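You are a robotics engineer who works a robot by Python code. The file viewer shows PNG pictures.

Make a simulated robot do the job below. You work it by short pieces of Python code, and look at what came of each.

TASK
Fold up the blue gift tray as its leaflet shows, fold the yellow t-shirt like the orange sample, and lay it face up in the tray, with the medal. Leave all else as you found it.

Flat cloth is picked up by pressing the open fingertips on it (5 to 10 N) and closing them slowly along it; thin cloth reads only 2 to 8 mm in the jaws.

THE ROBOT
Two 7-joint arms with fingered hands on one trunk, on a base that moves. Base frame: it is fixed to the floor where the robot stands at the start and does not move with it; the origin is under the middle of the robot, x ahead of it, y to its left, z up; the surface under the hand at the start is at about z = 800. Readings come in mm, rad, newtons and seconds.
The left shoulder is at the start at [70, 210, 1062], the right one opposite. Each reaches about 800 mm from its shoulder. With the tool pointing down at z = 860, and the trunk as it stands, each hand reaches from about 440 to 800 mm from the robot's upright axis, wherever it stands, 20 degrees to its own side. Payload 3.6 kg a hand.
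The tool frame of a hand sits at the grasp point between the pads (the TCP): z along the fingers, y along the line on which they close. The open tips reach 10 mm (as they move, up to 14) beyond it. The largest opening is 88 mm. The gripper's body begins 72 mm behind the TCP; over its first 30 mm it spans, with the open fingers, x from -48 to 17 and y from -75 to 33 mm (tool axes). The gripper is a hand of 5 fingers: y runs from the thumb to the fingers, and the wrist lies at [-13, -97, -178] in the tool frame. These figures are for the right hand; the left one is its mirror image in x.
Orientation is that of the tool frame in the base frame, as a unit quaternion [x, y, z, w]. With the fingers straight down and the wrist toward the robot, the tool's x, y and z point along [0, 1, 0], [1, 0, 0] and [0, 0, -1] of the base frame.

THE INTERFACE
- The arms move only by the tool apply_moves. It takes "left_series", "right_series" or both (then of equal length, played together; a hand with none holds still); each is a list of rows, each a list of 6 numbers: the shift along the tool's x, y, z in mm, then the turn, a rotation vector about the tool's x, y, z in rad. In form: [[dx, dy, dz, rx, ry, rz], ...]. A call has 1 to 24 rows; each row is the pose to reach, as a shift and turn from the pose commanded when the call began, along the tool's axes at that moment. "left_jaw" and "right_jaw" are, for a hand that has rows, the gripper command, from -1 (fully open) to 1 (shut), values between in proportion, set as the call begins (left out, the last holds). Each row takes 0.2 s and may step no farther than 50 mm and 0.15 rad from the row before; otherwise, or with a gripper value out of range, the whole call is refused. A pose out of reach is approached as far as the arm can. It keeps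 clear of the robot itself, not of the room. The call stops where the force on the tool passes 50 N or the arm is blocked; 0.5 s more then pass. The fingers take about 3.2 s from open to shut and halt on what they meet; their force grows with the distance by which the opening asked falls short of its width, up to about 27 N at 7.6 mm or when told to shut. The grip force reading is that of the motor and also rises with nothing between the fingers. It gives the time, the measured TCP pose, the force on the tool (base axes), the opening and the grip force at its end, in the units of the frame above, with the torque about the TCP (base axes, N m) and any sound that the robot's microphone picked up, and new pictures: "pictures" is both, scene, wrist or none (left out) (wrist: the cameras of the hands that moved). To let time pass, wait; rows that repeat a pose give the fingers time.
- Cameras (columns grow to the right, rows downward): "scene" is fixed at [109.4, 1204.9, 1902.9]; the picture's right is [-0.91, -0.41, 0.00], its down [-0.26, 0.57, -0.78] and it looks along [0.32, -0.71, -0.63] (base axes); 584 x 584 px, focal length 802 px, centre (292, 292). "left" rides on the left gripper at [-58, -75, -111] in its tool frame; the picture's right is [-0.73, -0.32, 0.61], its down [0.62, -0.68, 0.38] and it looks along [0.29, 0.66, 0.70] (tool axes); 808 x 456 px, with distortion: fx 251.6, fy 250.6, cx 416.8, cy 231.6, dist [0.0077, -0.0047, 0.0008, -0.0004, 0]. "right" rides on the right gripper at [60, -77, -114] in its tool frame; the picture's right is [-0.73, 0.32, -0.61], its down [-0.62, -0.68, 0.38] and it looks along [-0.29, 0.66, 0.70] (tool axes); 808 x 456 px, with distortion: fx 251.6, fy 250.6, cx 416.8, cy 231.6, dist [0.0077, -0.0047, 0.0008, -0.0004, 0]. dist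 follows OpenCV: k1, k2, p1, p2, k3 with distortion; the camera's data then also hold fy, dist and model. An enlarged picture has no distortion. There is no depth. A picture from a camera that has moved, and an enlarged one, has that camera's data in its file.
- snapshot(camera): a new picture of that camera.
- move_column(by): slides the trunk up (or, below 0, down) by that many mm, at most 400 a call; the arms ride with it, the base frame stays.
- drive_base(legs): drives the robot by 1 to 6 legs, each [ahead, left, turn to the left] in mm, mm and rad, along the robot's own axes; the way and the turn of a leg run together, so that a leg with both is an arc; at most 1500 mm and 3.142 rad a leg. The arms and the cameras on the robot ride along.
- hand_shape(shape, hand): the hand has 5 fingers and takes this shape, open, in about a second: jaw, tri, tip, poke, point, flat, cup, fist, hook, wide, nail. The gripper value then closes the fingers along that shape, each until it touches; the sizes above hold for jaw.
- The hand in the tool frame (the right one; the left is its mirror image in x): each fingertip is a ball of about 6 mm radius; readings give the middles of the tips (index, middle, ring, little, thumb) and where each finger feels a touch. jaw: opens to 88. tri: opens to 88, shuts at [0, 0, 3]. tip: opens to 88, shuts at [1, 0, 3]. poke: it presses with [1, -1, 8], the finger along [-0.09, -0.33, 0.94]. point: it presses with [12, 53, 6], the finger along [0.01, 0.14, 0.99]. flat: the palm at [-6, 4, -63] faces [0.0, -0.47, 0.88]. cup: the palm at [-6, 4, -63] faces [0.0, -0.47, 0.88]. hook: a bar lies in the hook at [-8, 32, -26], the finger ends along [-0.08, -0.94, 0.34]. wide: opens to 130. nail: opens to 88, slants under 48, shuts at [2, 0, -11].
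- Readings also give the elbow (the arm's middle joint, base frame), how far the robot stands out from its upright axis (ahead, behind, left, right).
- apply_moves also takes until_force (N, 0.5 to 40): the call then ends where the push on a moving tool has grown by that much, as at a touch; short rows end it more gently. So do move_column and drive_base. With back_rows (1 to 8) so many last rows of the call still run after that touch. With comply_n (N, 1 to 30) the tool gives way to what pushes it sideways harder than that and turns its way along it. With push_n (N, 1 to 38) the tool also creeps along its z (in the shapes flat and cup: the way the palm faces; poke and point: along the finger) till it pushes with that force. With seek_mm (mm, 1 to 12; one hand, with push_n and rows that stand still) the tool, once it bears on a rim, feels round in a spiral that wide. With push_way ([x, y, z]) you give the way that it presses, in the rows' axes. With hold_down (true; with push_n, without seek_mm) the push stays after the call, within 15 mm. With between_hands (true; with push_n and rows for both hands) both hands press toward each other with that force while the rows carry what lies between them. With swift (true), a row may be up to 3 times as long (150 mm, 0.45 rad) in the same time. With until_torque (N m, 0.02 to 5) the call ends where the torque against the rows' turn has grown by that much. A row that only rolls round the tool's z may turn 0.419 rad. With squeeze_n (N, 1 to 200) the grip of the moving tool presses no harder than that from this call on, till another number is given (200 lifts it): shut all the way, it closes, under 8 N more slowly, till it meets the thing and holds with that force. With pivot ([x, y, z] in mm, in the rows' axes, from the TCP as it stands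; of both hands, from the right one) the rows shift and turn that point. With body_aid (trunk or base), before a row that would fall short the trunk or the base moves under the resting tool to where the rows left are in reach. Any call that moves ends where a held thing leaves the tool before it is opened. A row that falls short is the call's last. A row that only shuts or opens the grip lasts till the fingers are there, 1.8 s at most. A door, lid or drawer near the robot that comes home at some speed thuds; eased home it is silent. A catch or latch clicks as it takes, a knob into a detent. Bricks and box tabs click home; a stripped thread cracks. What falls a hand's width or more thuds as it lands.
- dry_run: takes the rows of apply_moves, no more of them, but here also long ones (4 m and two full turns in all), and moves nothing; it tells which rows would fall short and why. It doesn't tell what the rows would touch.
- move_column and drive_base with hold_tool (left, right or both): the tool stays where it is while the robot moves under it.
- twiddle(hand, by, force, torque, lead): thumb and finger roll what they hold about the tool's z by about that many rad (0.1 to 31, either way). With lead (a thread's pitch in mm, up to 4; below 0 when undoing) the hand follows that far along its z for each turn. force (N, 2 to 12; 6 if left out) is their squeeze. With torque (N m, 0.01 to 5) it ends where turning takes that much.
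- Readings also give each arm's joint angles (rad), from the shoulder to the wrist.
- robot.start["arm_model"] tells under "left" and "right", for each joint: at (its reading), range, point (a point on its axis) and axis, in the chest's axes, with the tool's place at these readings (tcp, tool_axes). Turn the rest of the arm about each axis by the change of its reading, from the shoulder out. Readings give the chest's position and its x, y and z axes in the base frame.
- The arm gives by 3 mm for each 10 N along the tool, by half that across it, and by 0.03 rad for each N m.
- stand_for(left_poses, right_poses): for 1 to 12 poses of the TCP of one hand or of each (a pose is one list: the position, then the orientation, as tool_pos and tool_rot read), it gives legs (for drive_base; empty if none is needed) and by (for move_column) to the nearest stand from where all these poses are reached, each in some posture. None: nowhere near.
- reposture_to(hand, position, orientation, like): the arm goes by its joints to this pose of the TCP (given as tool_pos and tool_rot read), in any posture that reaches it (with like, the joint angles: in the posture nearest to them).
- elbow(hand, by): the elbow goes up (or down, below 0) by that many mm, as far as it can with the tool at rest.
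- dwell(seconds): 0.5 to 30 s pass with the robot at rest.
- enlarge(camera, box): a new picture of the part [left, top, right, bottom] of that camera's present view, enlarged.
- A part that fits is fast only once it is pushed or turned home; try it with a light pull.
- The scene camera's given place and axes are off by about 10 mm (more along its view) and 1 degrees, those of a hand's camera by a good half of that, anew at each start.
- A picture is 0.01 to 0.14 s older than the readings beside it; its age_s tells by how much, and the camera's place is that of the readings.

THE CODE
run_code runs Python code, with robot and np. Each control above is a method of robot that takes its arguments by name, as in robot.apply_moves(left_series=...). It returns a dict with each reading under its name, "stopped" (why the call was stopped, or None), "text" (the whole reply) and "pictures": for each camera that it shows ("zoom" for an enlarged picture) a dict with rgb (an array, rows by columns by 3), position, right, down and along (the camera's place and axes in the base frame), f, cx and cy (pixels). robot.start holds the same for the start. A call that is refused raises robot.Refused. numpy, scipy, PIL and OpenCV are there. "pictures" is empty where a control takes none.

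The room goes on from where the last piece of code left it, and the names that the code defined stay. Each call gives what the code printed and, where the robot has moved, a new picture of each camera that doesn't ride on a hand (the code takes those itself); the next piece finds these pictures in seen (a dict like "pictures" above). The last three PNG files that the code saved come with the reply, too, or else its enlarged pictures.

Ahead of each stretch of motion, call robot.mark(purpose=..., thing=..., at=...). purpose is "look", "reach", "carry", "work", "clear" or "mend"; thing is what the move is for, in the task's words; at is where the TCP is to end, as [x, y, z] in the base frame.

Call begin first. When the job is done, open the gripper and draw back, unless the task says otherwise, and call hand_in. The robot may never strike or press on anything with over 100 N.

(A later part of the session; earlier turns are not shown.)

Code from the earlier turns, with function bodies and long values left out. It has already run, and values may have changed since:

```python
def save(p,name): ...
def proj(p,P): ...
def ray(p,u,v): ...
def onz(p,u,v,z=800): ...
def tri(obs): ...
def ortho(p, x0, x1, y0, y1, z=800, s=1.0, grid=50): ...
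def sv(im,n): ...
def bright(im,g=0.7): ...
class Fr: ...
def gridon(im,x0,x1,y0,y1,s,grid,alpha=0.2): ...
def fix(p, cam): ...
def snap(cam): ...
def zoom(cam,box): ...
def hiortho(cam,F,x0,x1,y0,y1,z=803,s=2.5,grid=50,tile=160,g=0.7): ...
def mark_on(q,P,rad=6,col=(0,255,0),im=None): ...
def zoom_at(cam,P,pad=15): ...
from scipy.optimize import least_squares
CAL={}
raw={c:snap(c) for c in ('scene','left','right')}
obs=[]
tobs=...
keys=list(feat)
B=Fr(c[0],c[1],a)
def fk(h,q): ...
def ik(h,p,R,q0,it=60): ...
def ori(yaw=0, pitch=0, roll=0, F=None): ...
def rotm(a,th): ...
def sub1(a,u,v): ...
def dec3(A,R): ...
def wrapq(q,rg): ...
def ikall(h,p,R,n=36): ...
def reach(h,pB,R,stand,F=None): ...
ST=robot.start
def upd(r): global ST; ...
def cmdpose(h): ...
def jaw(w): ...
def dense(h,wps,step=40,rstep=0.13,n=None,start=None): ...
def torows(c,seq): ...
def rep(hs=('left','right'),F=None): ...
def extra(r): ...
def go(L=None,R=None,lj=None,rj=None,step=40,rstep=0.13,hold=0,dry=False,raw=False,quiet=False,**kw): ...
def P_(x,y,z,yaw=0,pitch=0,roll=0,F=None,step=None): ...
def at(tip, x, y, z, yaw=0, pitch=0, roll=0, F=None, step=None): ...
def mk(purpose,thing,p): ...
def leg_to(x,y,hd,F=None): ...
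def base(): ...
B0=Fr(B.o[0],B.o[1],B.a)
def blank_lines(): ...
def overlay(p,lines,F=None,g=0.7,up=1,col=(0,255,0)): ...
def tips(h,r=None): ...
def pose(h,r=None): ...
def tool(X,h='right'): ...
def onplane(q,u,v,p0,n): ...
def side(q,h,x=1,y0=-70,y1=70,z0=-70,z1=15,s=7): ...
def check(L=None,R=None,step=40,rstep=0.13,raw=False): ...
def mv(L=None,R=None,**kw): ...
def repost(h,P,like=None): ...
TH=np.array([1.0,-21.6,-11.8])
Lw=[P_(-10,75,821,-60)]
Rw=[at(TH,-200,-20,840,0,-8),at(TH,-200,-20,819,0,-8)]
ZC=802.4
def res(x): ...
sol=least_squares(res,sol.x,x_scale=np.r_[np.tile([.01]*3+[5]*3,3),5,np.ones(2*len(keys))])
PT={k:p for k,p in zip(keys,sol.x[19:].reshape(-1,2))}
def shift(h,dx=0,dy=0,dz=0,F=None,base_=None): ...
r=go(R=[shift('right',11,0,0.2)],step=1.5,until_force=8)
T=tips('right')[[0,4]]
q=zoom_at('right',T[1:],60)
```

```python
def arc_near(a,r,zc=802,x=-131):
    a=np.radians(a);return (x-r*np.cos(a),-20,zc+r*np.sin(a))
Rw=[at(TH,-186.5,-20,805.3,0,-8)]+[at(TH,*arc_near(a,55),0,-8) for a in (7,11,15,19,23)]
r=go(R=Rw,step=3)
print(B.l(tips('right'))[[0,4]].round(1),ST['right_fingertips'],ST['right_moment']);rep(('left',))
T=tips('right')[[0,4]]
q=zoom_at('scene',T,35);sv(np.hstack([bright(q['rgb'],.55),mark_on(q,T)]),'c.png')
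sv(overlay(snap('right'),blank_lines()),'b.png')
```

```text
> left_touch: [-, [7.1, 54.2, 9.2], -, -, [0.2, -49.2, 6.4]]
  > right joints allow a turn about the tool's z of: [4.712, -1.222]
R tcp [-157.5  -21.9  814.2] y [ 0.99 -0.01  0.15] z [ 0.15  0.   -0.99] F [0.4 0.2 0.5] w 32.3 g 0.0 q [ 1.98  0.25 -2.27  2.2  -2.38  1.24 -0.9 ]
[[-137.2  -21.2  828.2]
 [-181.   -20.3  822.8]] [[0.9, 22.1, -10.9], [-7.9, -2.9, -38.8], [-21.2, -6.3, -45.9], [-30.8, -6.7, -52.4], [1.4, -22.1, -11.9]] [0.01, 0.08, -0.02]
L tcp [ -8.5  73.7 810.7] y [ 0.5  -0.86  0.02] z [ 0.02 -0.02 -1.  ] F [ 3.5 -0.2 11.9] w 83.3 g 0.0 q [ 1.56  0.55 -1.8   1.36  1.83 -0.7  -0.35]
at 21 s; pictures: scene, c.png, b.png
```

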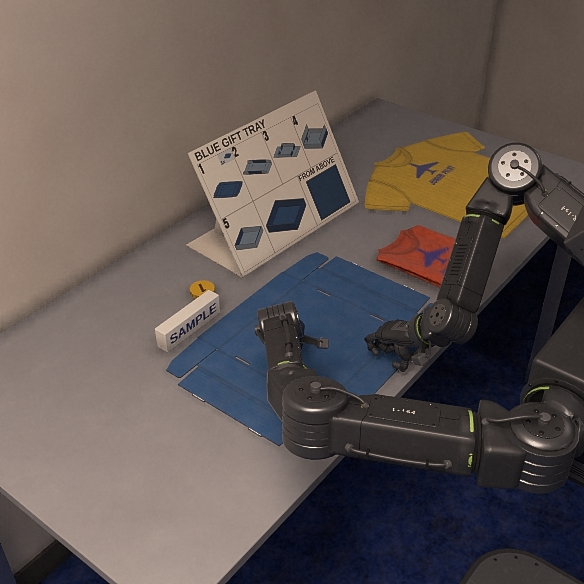

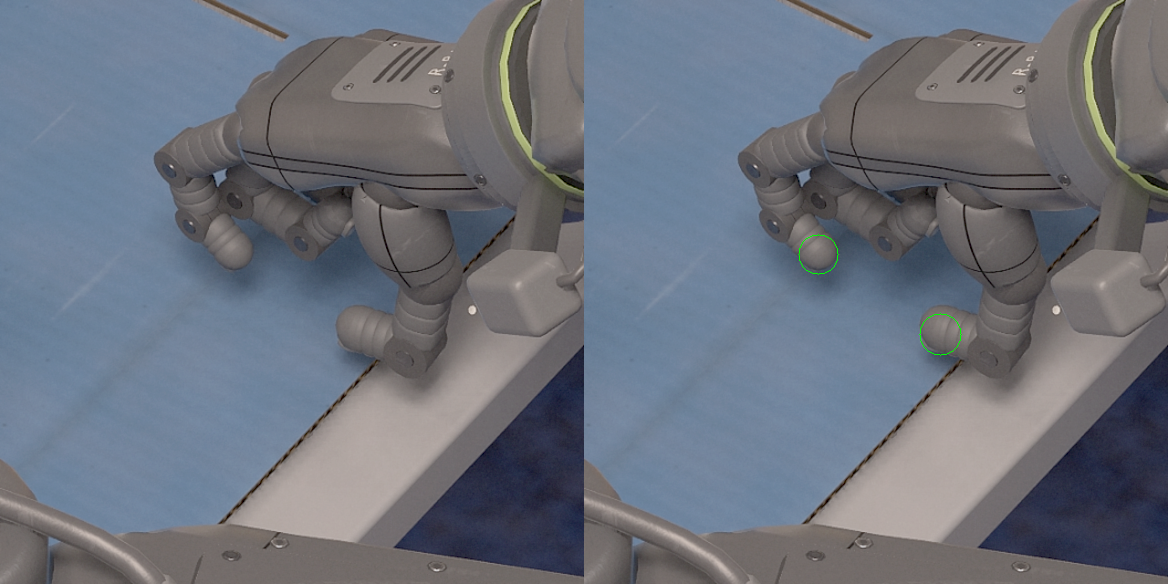

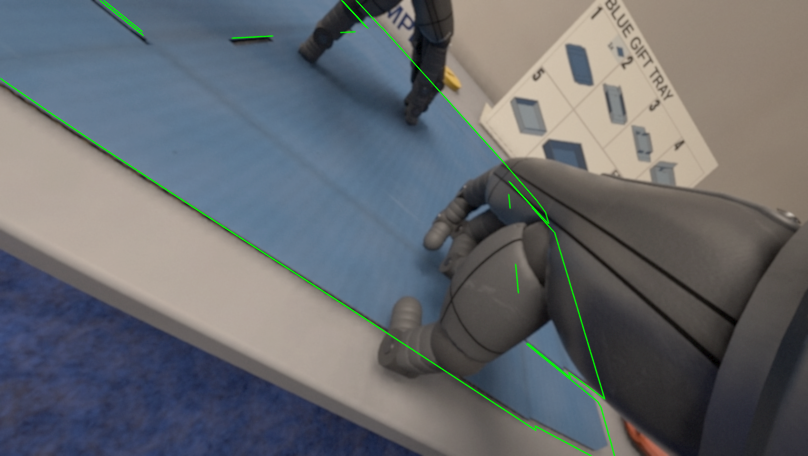

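```python
print(ST['left_fingertips'],B.l(tips('left')).round(1))
sv(hiortho('scene',B,-240,240,-300,300,z=ZC,s=2.5),'a.png')
sv(hiortho('right',B,-230,60,-180,300,z=ZC,s=3),'b.png')
```

```text
[[-5.2, 49.4, 1.9], [10.2, 51.4, 3.7], [23.4, 49.5, 0.1], [35.5, 48.3, -15.6], [-0.5, -49.4, 2.4]] [[ 11.9  28.3 809.9]
 [ 26.2  34.3 808.3]
 [ 36.6  42.7 812. ]
 [ 46.1  50.  827.7]
 [-33.7 116.  807.1]]
at 21 s; pictures: a.png, b.png
```

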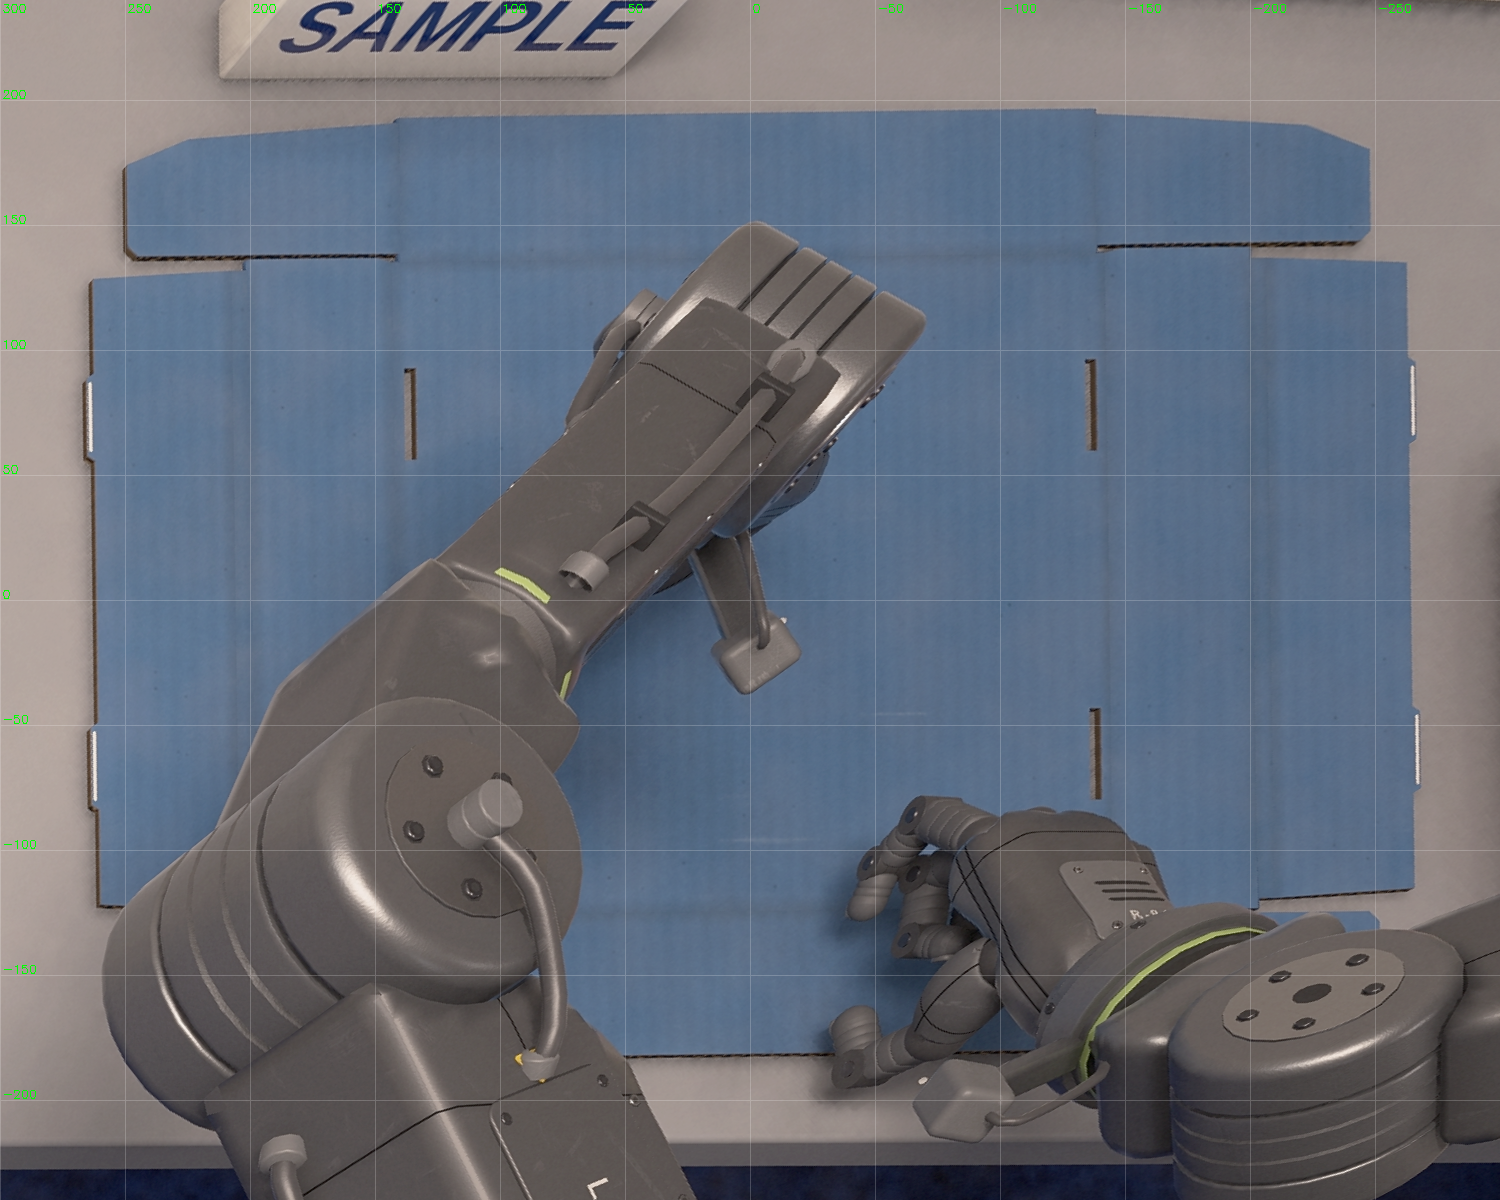

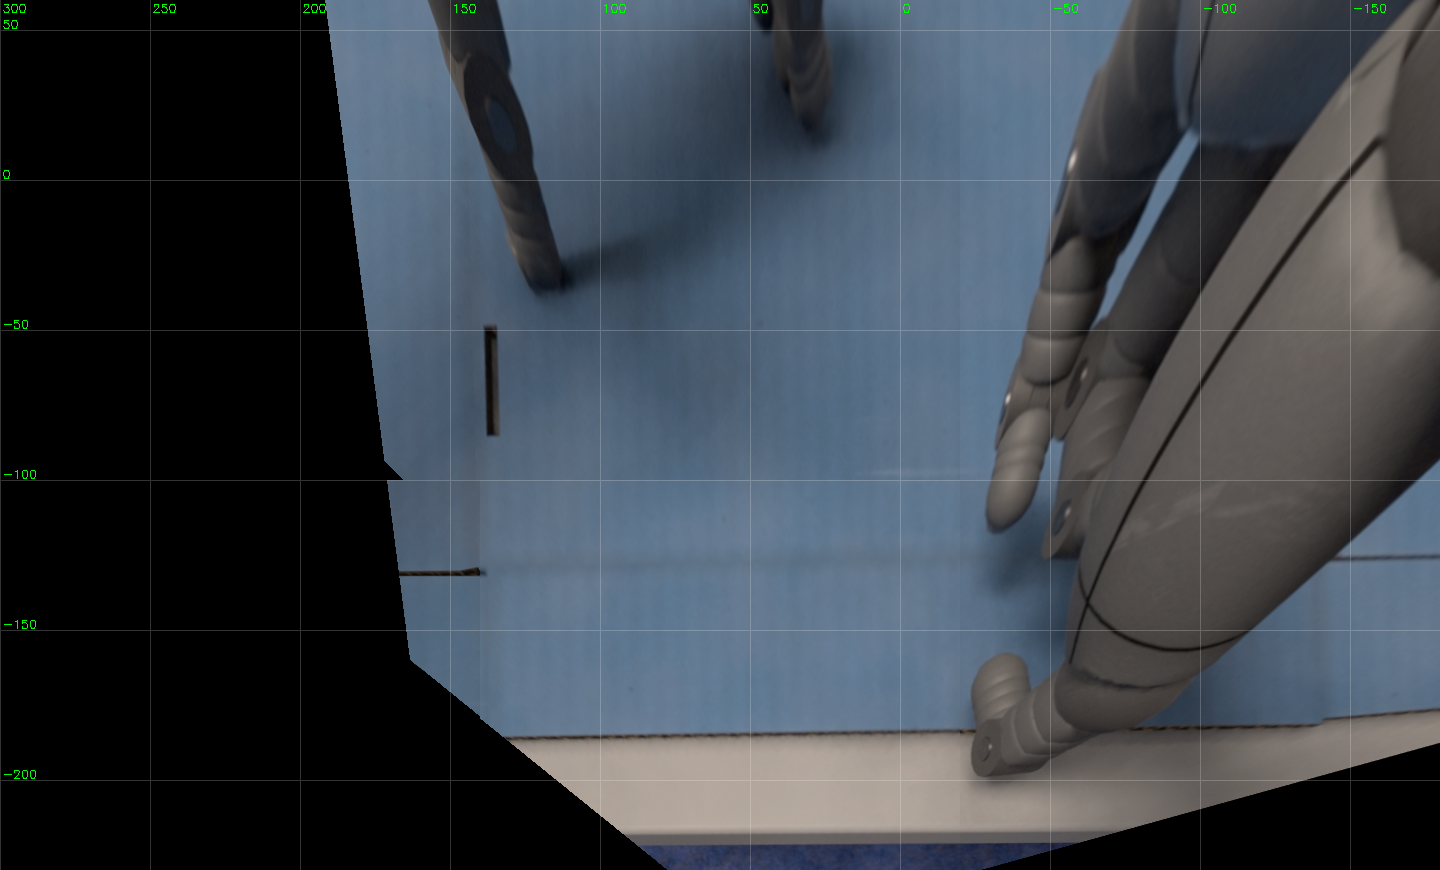

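```python
def touches(h,r=None):
    t=(r or LAST)['text']
    return [l for l in t.split('\n') if l.startswith(h+'_touch')]
_upd=upd
def upd(r):
    global ST,LAST
    LAST=r;d=dict(ST);d.update(r);ST=d;return r
def log(h,i,tag=''):
    F=np.array(ST[h+'_ft_force'])@B.R;o='left' if h=='right' else 'right'
    print(tag,'tip',B.l(tips(h))[i].round(1),'tool',ST[h+'_fingertips'][i],'F',F.round(1),'other F',(np.array(ST[o+'_ft_force'])@B.R).round(1),touches(h),LAST['stopped'])
mk('mend','blue gift tray near wall',at(TH,-194,0,806.3,0,-7))
go(L=[cmdpose('left')]*3,raw=True,push_n=24,hold_down=True,quiet=True);rep(('left',))
go(R=[at(TH,-194,-5,818,0,-7),at(TH,-194,0,810,0,-7)],step=10,quiet=True);log('right',4,'above')
go(R=[shift('right',0,0,-6)],step=1.5,until_force=2.5,quiet=True);log('right',4,'table')
go(R=[shift('right',16,0,0.5)],step=2,until_force=11,quiet=True);log('right',4,'edge')
q=zoom_at('right',tips('right')[4:],60);sv(bright(q['rgb'],.6),'b.png')
T=tips('right')[[4]]
q=zoom_at('scene',T,20);sv(np.hstack([bright(q['rgb'],.55),mark_on(q,T)]),'c.png')
sv(hiortho('right',B,-230,60,-180,300,z=ZC,s=3),'a.png')
```

```text
L tcp [ -8.3  73.9 810. ] y [ 0.5  -0.86  0.02] z [ 0.02 -0.01 -1.  ] F [ 2.5  0.4 22.9] w 79.9 g 0.0 q [ 1.56  0.54 -1.8   1.35  1.83 -0.7  -0.36]
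above tip [-193.9    0.2  810.6] tool [1.4, -22.1, -11.9] F [ 0.4 -0.2  0.9] other F [ 2.4 -0.2 24.1] [] None
  > left_touch: [-, [6.8, 53.2, 9.2], -, -, [-3.1, -55.1, 6.5]]
  > right_touch: [-, -, -, -, [0.1, -23.1, -4.5]]
  > right joints allow a turn about the tool's z of: [6.283, -1.396]
  > stopped in row 4 (right hand): the force on the tool changed by as much as was asked; the commanded pose now lies on the row's line, as far along as the tool got
STOPPED stopped in row 4 (right hand): the force on the tool changed by as much as was asked; the commanded pose now lies on the row's line, as far along as the tool got
table tip [-193.6    0.3  806.6] tool [1.4, -22.1, -11.9] F [0.4 0.  2.3] other F [ 3.5 -0.8 24. ] ['right_touch: [-, -, -, -, [0.1, -23.1, -4.5]]'] stopped in row 4 (right hand): the force on the tool changed by as much as was asked; the commanded pose now lies on the row's line, as far along as the tool got
  > left_touch: [-, [6.0, 53.4, 8.8], -, -, [-2.5, -55.2, 7.0]]
  > right_touch: [-, -, -, -, [1.3, -20.8, -6.2]]
  > right joints allow a turn about the tool's z of: [6.283, -1.396]
  > stopped in row 9 (right hand): the force on the tool changed by as much as was asked; the commanded pose now lies on the row's line, as far along as the tool got
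STOPPED stopped in row 9 (right hand): the force on the tool changed by as much as was asked; the commanded pose now lies on the row's line, as far along as the tool got
edge tip [-188.1   -0.2  805.8] tool [0.7, -24.8, -11.0] F [-6.3 -0.4  0.4] other F [ 4.1 -0.7 23.5] ['right_touch: [-, -, -, -, [1.3, -20.8, -6.2]]'] stopped in row 9 (right hand): the force on the tool changed by as much as was asked; the commanded pose now lies on the row's line, as far along as the tool got
at 37 s; pictures: scene, b.png, c.png, a.png
```

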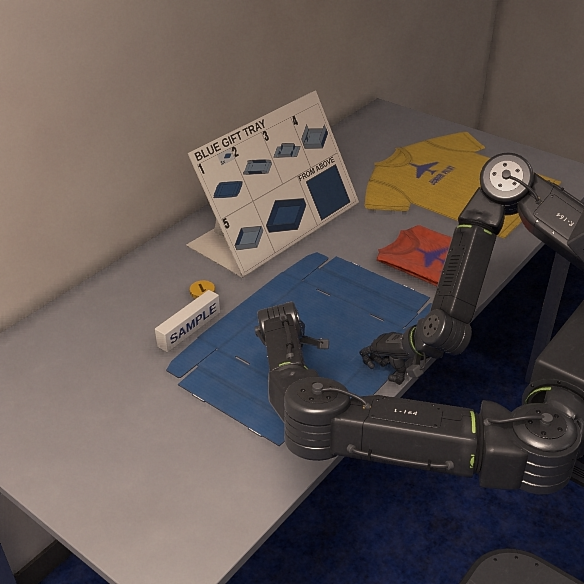

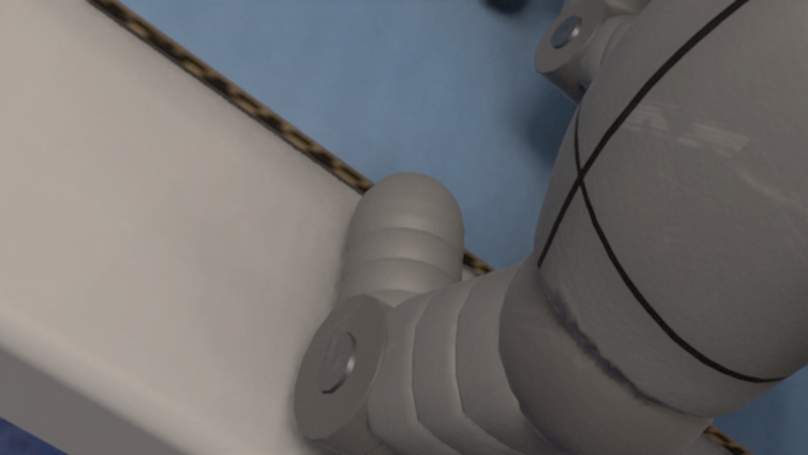

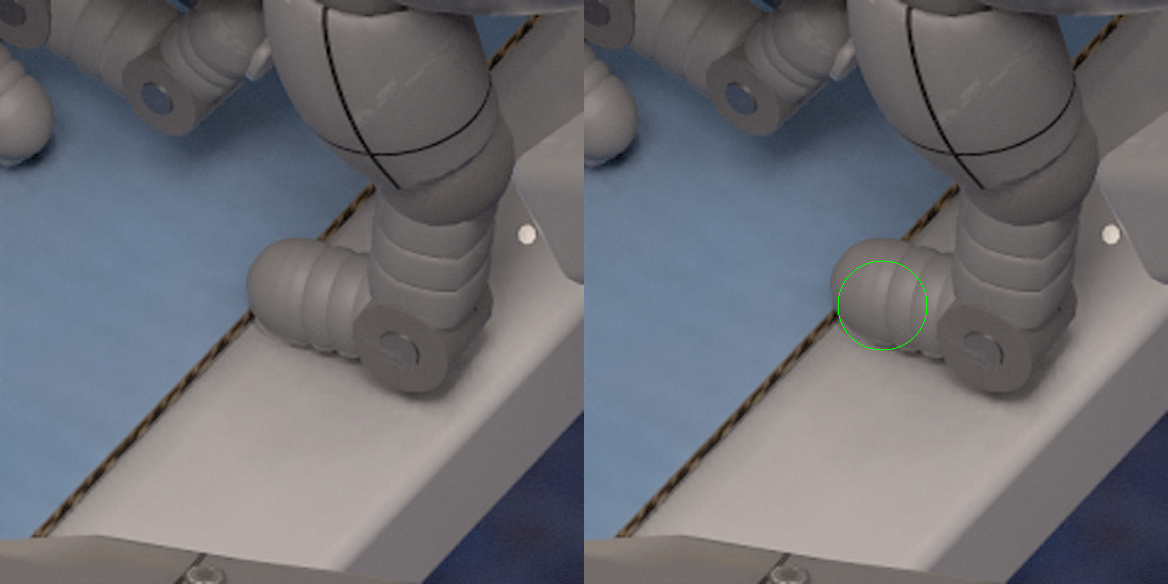

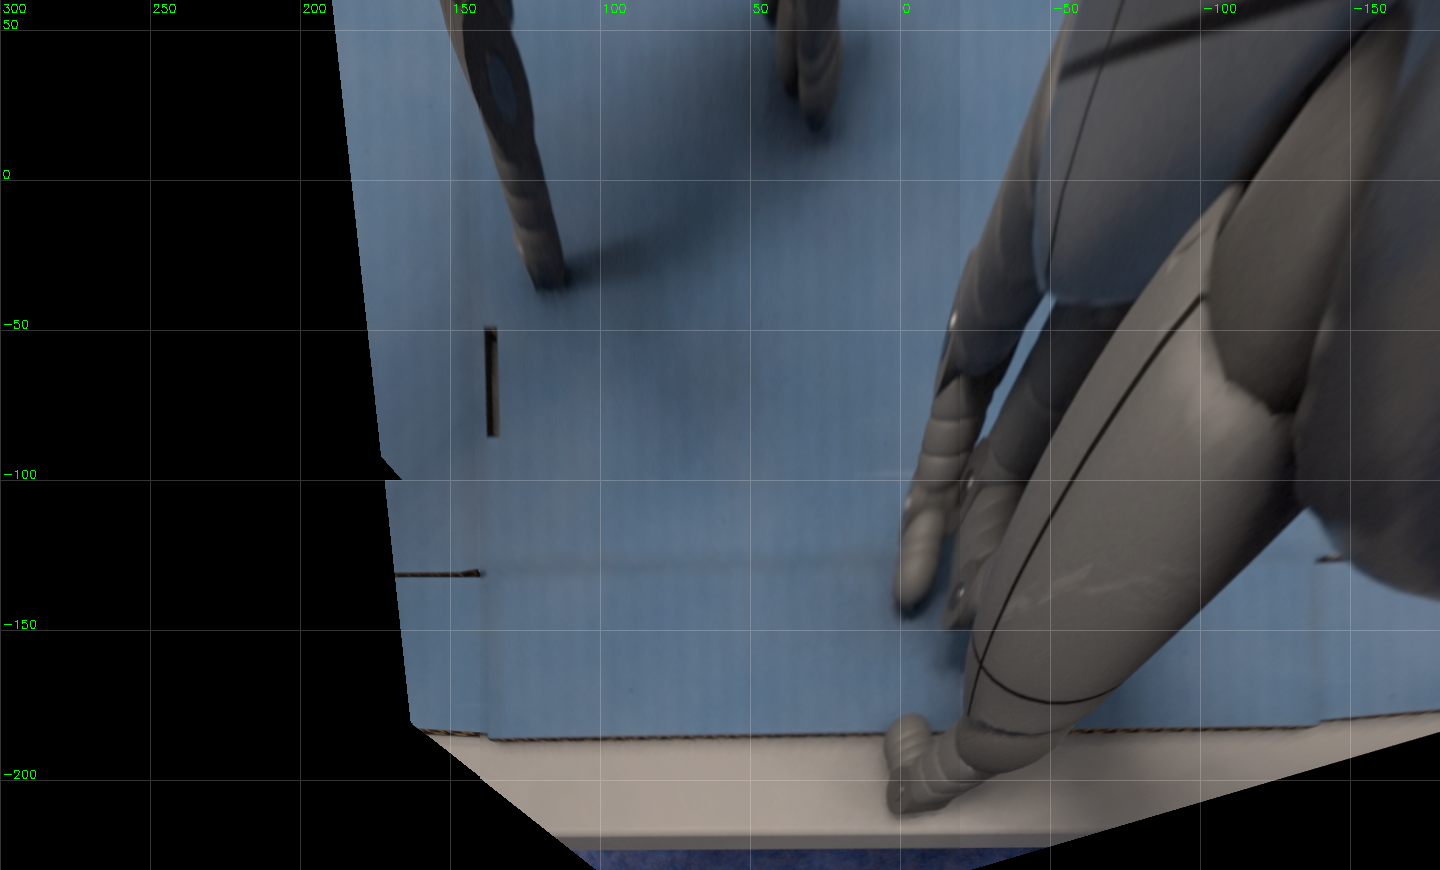

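```python
box=[330,270,490,360]
ims=[bright(zoom('right',box)['rgb'],.6)]
mk('work','blue gift tray near wall',shift('right',1,0,5))
go(R=[shift('right',1.2,0,2)],step=1.2,quiet=True);log('right',4,'up2');ims.append(bright(zoom('right',box)['rgb'],.6))
go(R=[shift('right',0.2,0,2.5)],step=1.3,quiet=True);log('right',4,'up4.5');ims.append(bright(zoom('right',box)['rgb'],.6))
sv(np.vstack(ims),'b.png')
T=tips('right')[[4]]
q=zoom_at('scene',T,20);sv(np.hstack([bright(q['rgb'],.55),mark_on(q,T)]),'c.png')
```

```text
up2 tip [-186.7    0.5  806.7] tool [1.8, -23.1, -11.3] F [-9.1 -1.5  0.2] other F [ 4.1  0.4 23.7] ['right_touch: [-, -, -, -, [2.8, -20.5, -6.8]]'] None
up4.5 tip [-187.    -0.3  809.3] tool [1.5, -24.1, -11.2] F [-8.2 -2.  -1. ] other F [ 3.7  0.8 23.8] ['right_touch: [-, -, -, -, [4.1, -20.6, -5.9]]'] None
at 45 s; pictures: scene, b.png, c.png
```

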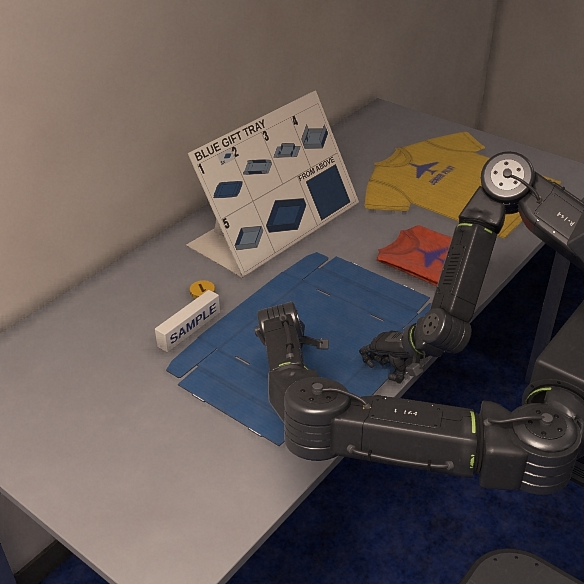

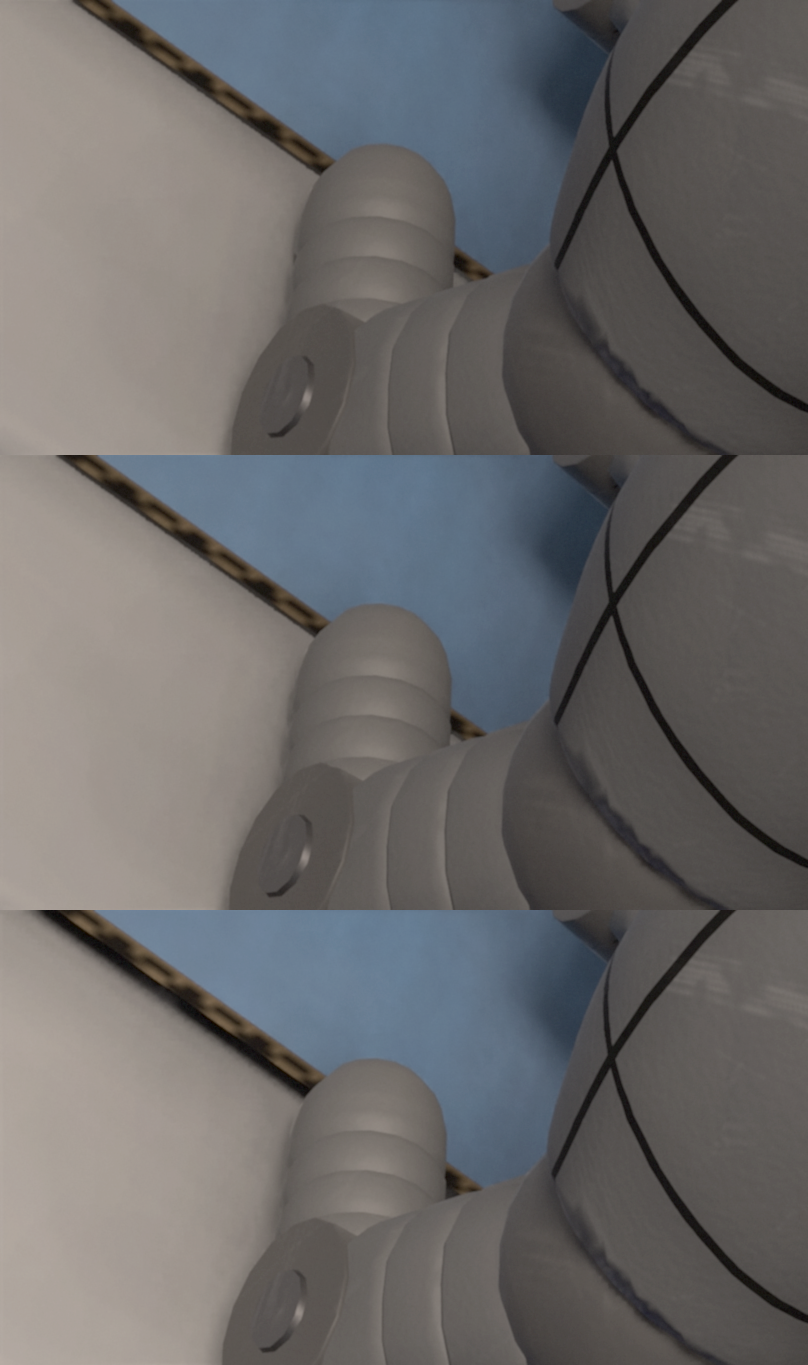

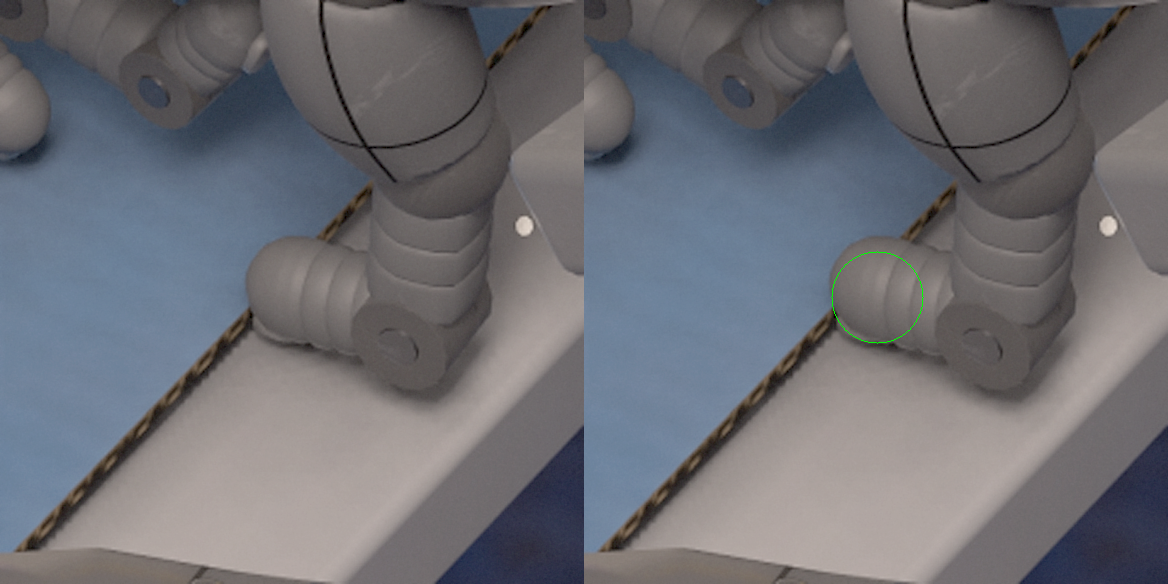

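```python
def arcpts(h,hinge,out,angs,dr=None,nail=None,F=None):
    # keep the present commanded radius of the tool point 'nail' about the hinge line; out = horizontal unit vector away from the base
    F=F or B
    p,R=cmdpose(h);n=F.l(p+R.apply(nail));out=np.array([*out,0.]);d=n-np.array(hinge,float)
    u=d@out;w=d[2];r=np.hypot(u,w);a0=np.degrees(np.arctan2(w,u));rest=d-u*out-[0,0,w]
    print('r',round(r,1),'a0',round(a0,1))
    dr=np.zeros(len(angs)) if dr is None else dr
    return [(F.w(np.array(hinge)+rest+(r+e)*(np.cos(np.radians(a))*out+[0,0,np.sin(np.radians(a))]))-R.apply(nail),R) for a,e in zip(angs,dr)]
NT=np.array([1.4,-20.1,-5.7])
Rw=arcpts('right',(-126.5,0,801.2),(-1,0),[6,10,14,18,22,26,30],nail=NT)
mk('work','blue gift tray near wall',Rw[-1])
go(R=Rw,step=4,quiet=True);log('right',4,'30')
sv(bright(snap('right')['rgb'],.6),'b.png')
T=tips('right')[[4]]
q=zoom_at('scene',T,40);sv(bright(q['rgb'],.55),'c.png')
```

```text
r 54.8 a0 3.4
30 tip [-180.4    0.   831.9] tool [1.4, -24.9, -10.3] F [-8.8 -0.5 -2.9] other F [ 3.8  1.  23.4] ['right_touch: [-, -, -, -, [2.3, -21.4, -5.0]]'] None
at 50 s; pictures: scene, b.png, c.png
```

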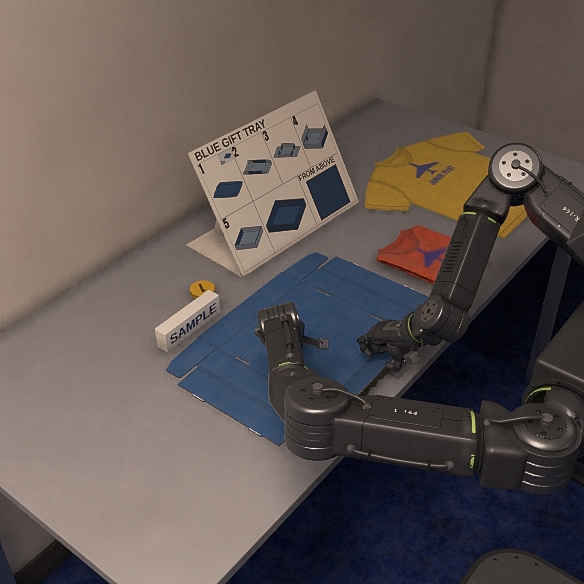

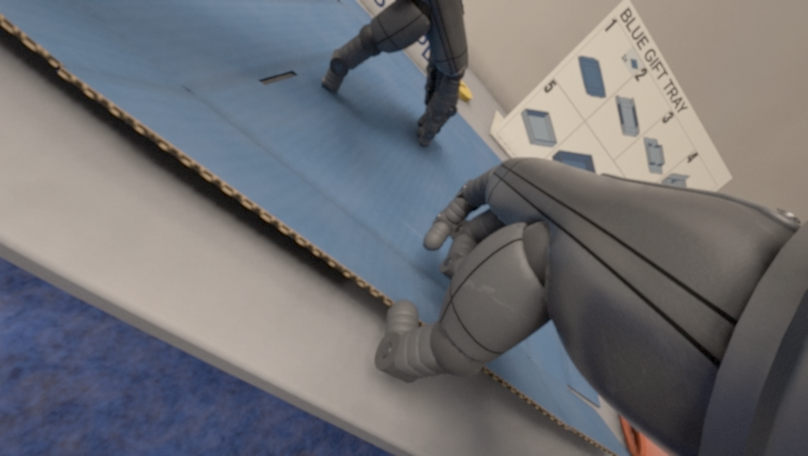

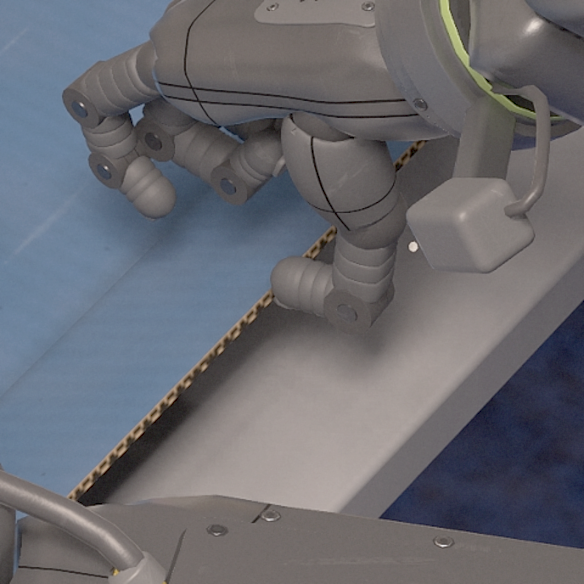

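```python
Rw=arcpts('right',(-126.5,0,801.2),(-1,0),[35,40,45,50,55,60,65,70],dr=[0,-.3,-.6,-1,-1.3,-1.6,-2,-2.3],nail=NT)
mk('work','blue gift tray near wall',Rw[-1])
go(R=Rw,step=5,quiet=True);log('right',4,'70')
sv(bright(snap('right')['rgb'],.6),'b.png')
T=tips('right')[[4]]
q=zoom_at('scene',T,50);sv(bright(q['rgb'],.55),'c.png')
```

```text
r 54.7 a0 30.1
70 tip [-143.8    1.1  860.5] tool [2.3, -18.2, -13.4] F [-6.6 -0.1  5.3] other F [ 5.9 -0.3 23.4] ['right_touch: [-, -, -, -, [0.3, -14.7, -8.7]]'] None
at 55 s; pictures: scene, b.png, c.png
```

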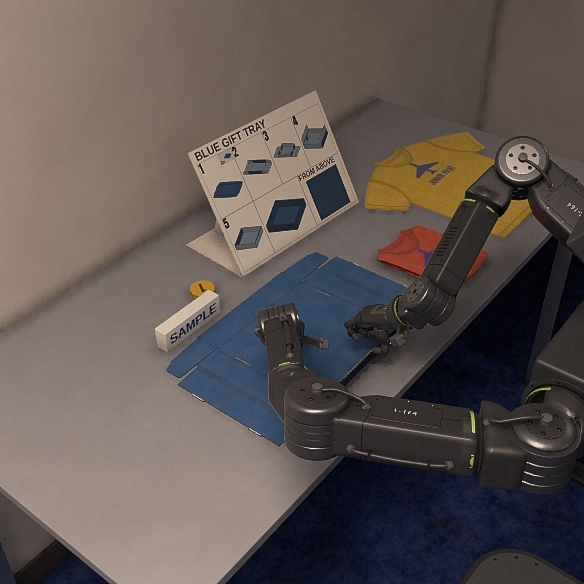

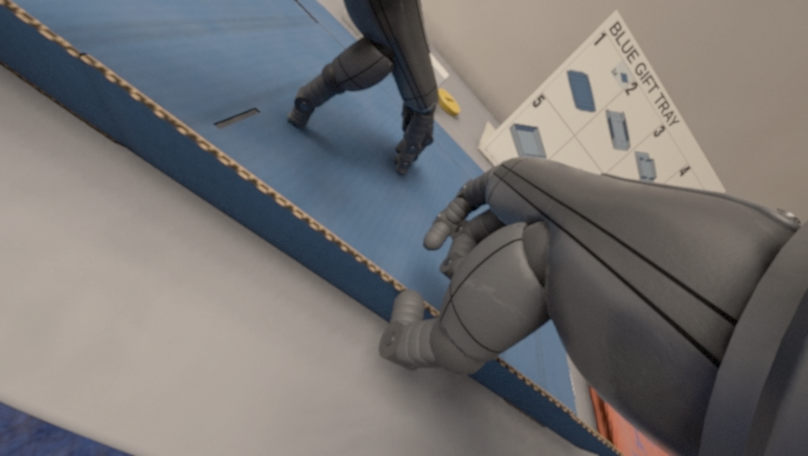

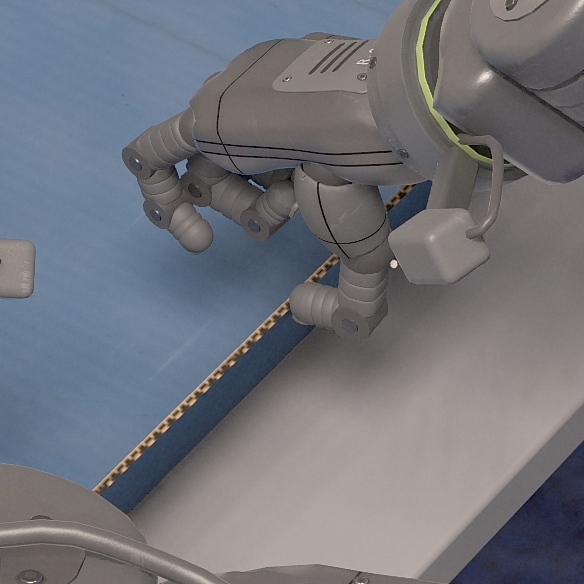

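```python
Rw=arcpts('right',(-126.5,0,801.2),(-1,0),[77,84,91,98,105,112],dr=[0,0,-.3,-.6,-1,-1],nail=NT)
mk('work','blue gift tray near wall',Rw[-1])
go(R=Rw,step=7,quiet=True);log('right',4,'112')
def wall_lines(sx,ang,xh,ear=(0,0)):
    # outer top edge and ends of a long wall; sx=+1 far, -1 near
    a=np.radians(ang);d=np.array([sx*np.cos(a),0,np.sin(a)]);H=np.array([xh,0,801.2])
    return [[H+[0,140,0],H+[0,140,0]+57.7*d,H+[0,-140,0]+57.7*d,H+[0,-140,0]]]
B1=Fr(*B0.w([5.2,-0.5,0])[:2],B0.a+np.radians(0.8))
ims=[]
def show_near(angs):
    p=snap('right');im=None
    ls=sum([wall_lines(-1,a,-131) for a in angs],[])
    return overlay(p,ls,F=B1,g=.6,up=1.5)
ims.append(show_near([110,120]))
Rw=arcpts('right',(-126.5,0,801.2),(-1,0),[102,92,82,72,66],dr=[.5,1,1.5,2,2],nail=NT)
go(R=Rw,step=9,quiet=True);log('right',4,'back')
ims.append(show_near([80,90,100]))
sv(np.vstack(ims),'b.png')
q=zoom('scene',[270,280,460,470]);sv(overlay(q,wall_lines(-1,90,-131),F=B1,g=.6,up=1.5),'c.png')
```

```text
r 52.7 a0 70.9
112 tip [-111.3    0.8  856.4] tool [1.8, -22.0, -11.6] F [-4.2  1.1  3.2] other F [ 4.3  0.3 23.7] ['right_touch: [-, -, -, -, [-1.9, -16.4, -5.3]]'] None
r 51.9 a0 110.8
back tip [-149.7   -0.   855. ] tool [1.2, -22.0, -11.1] F [-0.6  0.3  1.2] other F [ 3.5  0.9 24.4] ['right_touch: [-, -, -, -, [1.2, -17.4, -11.2]]'] None
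at 62 s; pictures: scene, b.png, c.png
```

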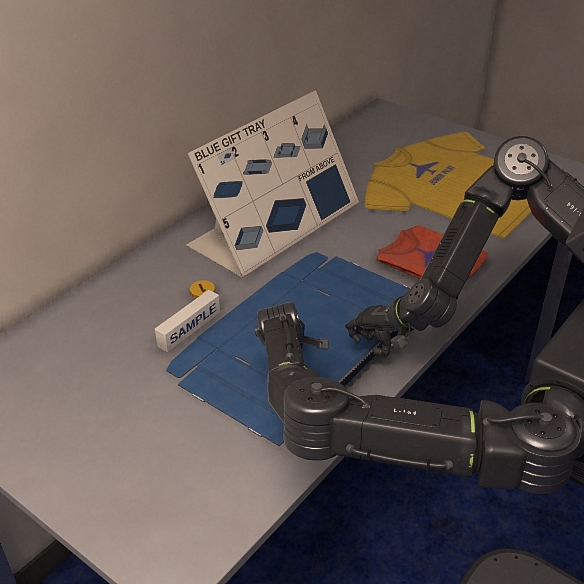

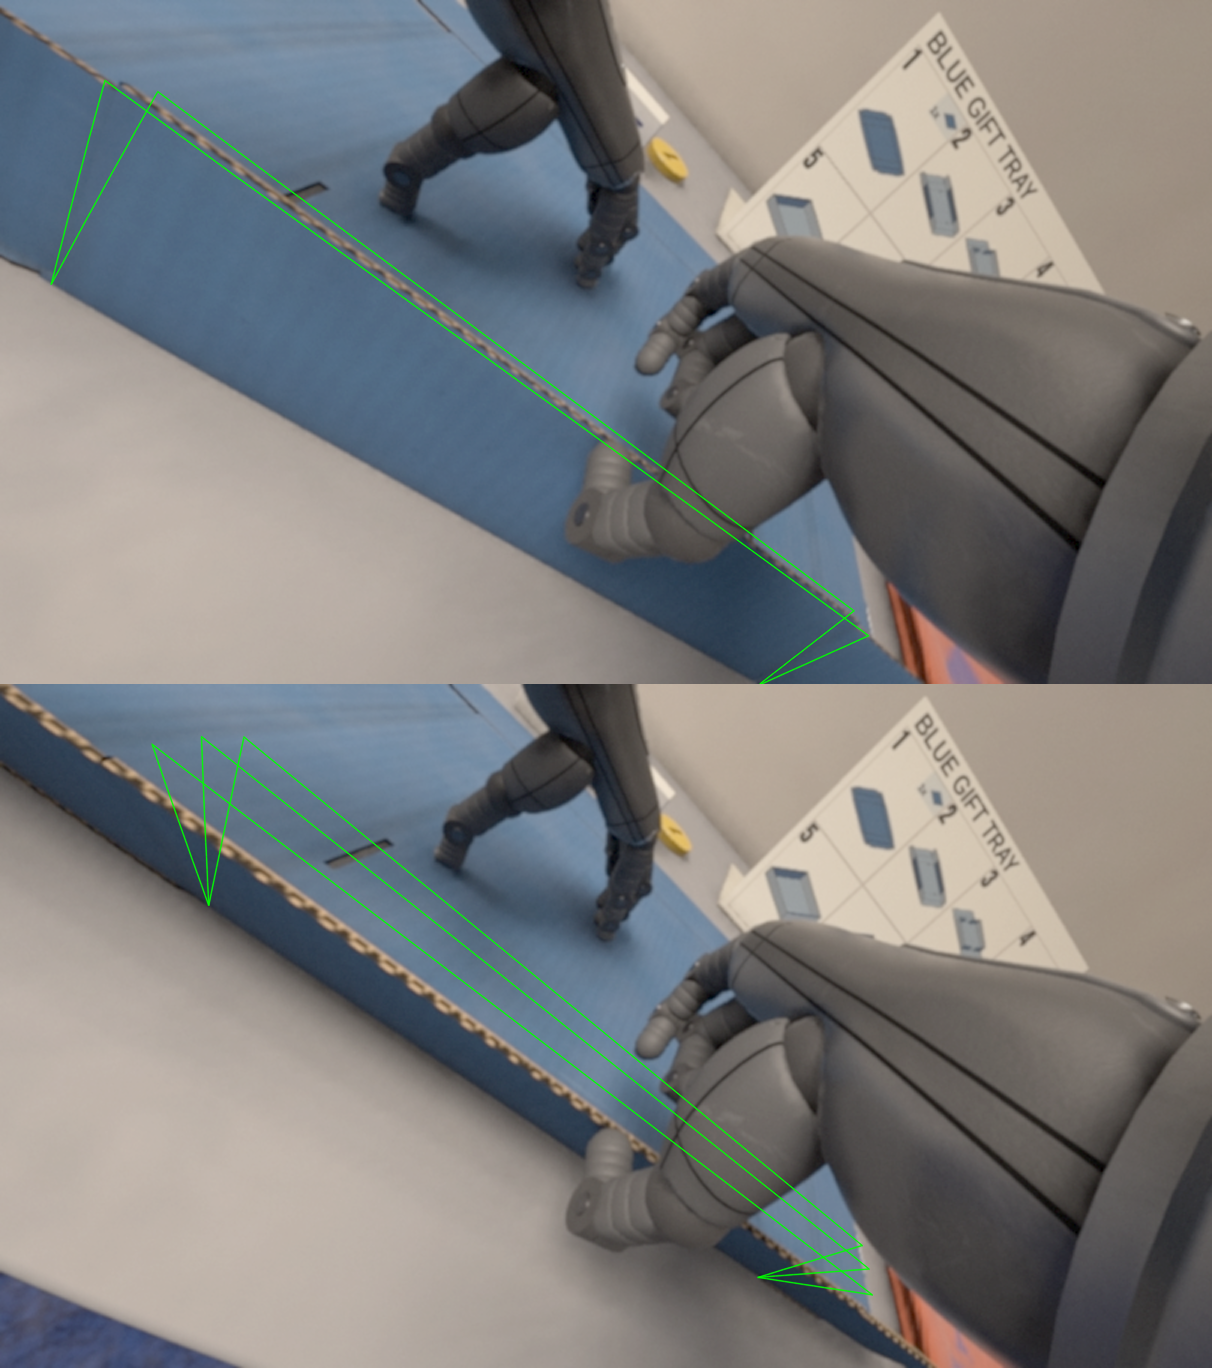

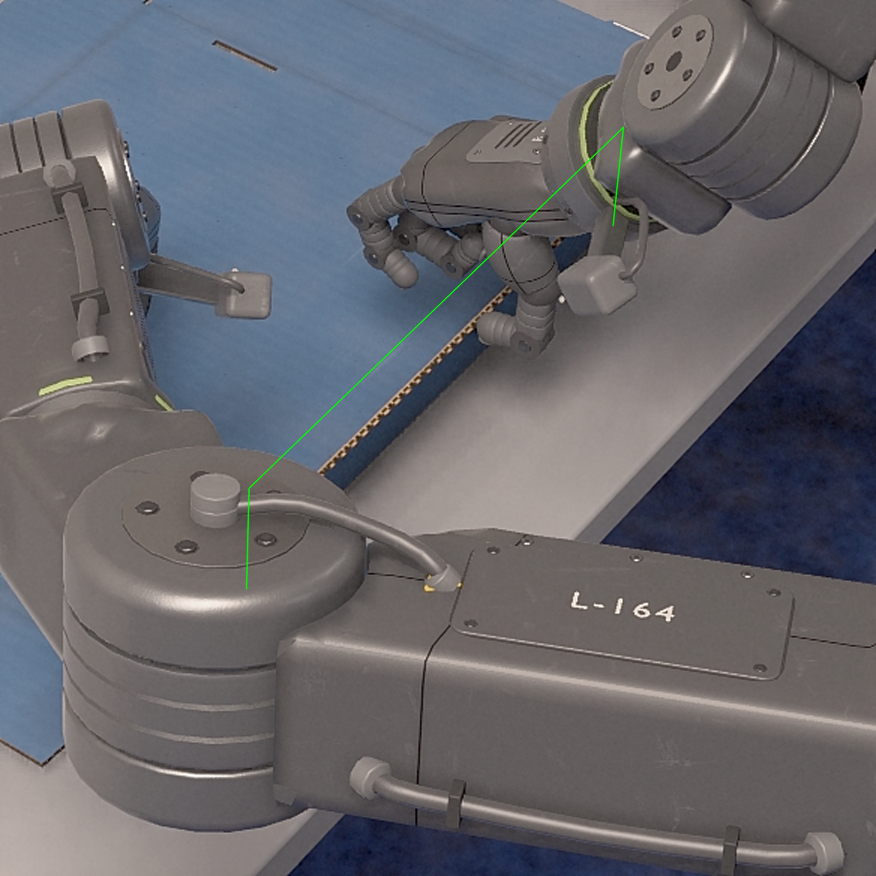

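```python
def nearp(a,rho=51,y=-35,pitch=-7):
    a=np.radians(a);return at(TH,-126.3-rho*np.cos(a),y,801.2+rho*np.sin(a),0,pitch)
Rw=[nearp(55,57,-5),nearp(54,51,-35)]+[nearp(a) for a in range(62,143,8)]
mk('work','blue gift tray near wall',Rw[-1])
mv(R=Rw,step=10,quiet=True,hold=2);log('right',4,'150')
ims=[show_near([140,150])]
go(R=[nearp(a) for a in (130,118,106,94,82,74)],step=12,quiet=True);log('right',4,'back')
ims.append(show_near([80,90,100]))
sv(np.vstack(ims),'b.png')
q=zoom('scene',[270,280,460,470]);sv(overlay(q,wall_lines(-1,90,-131),F=B1,g=.6,up=1.5),'c.png')
```

```text
150 tip [-93.3 -35.4 838.6] tool [0.2, -24.1, -13.2] F [-14.6   0.7  11.6] other F [ 7.2 -0.5 23. ] ['right_touch: [-, -, -, -, [-3.0, -19.2, -6.4]]'] None
back tip [-138.1  -35.6  849.8] tool [1.5, -22.2, -12.6] F [0.1 0.3 0.7] other F [ 5.9  0.7 24.3] [] None
at 71 s; pictures: scene, b.png, c.png
```

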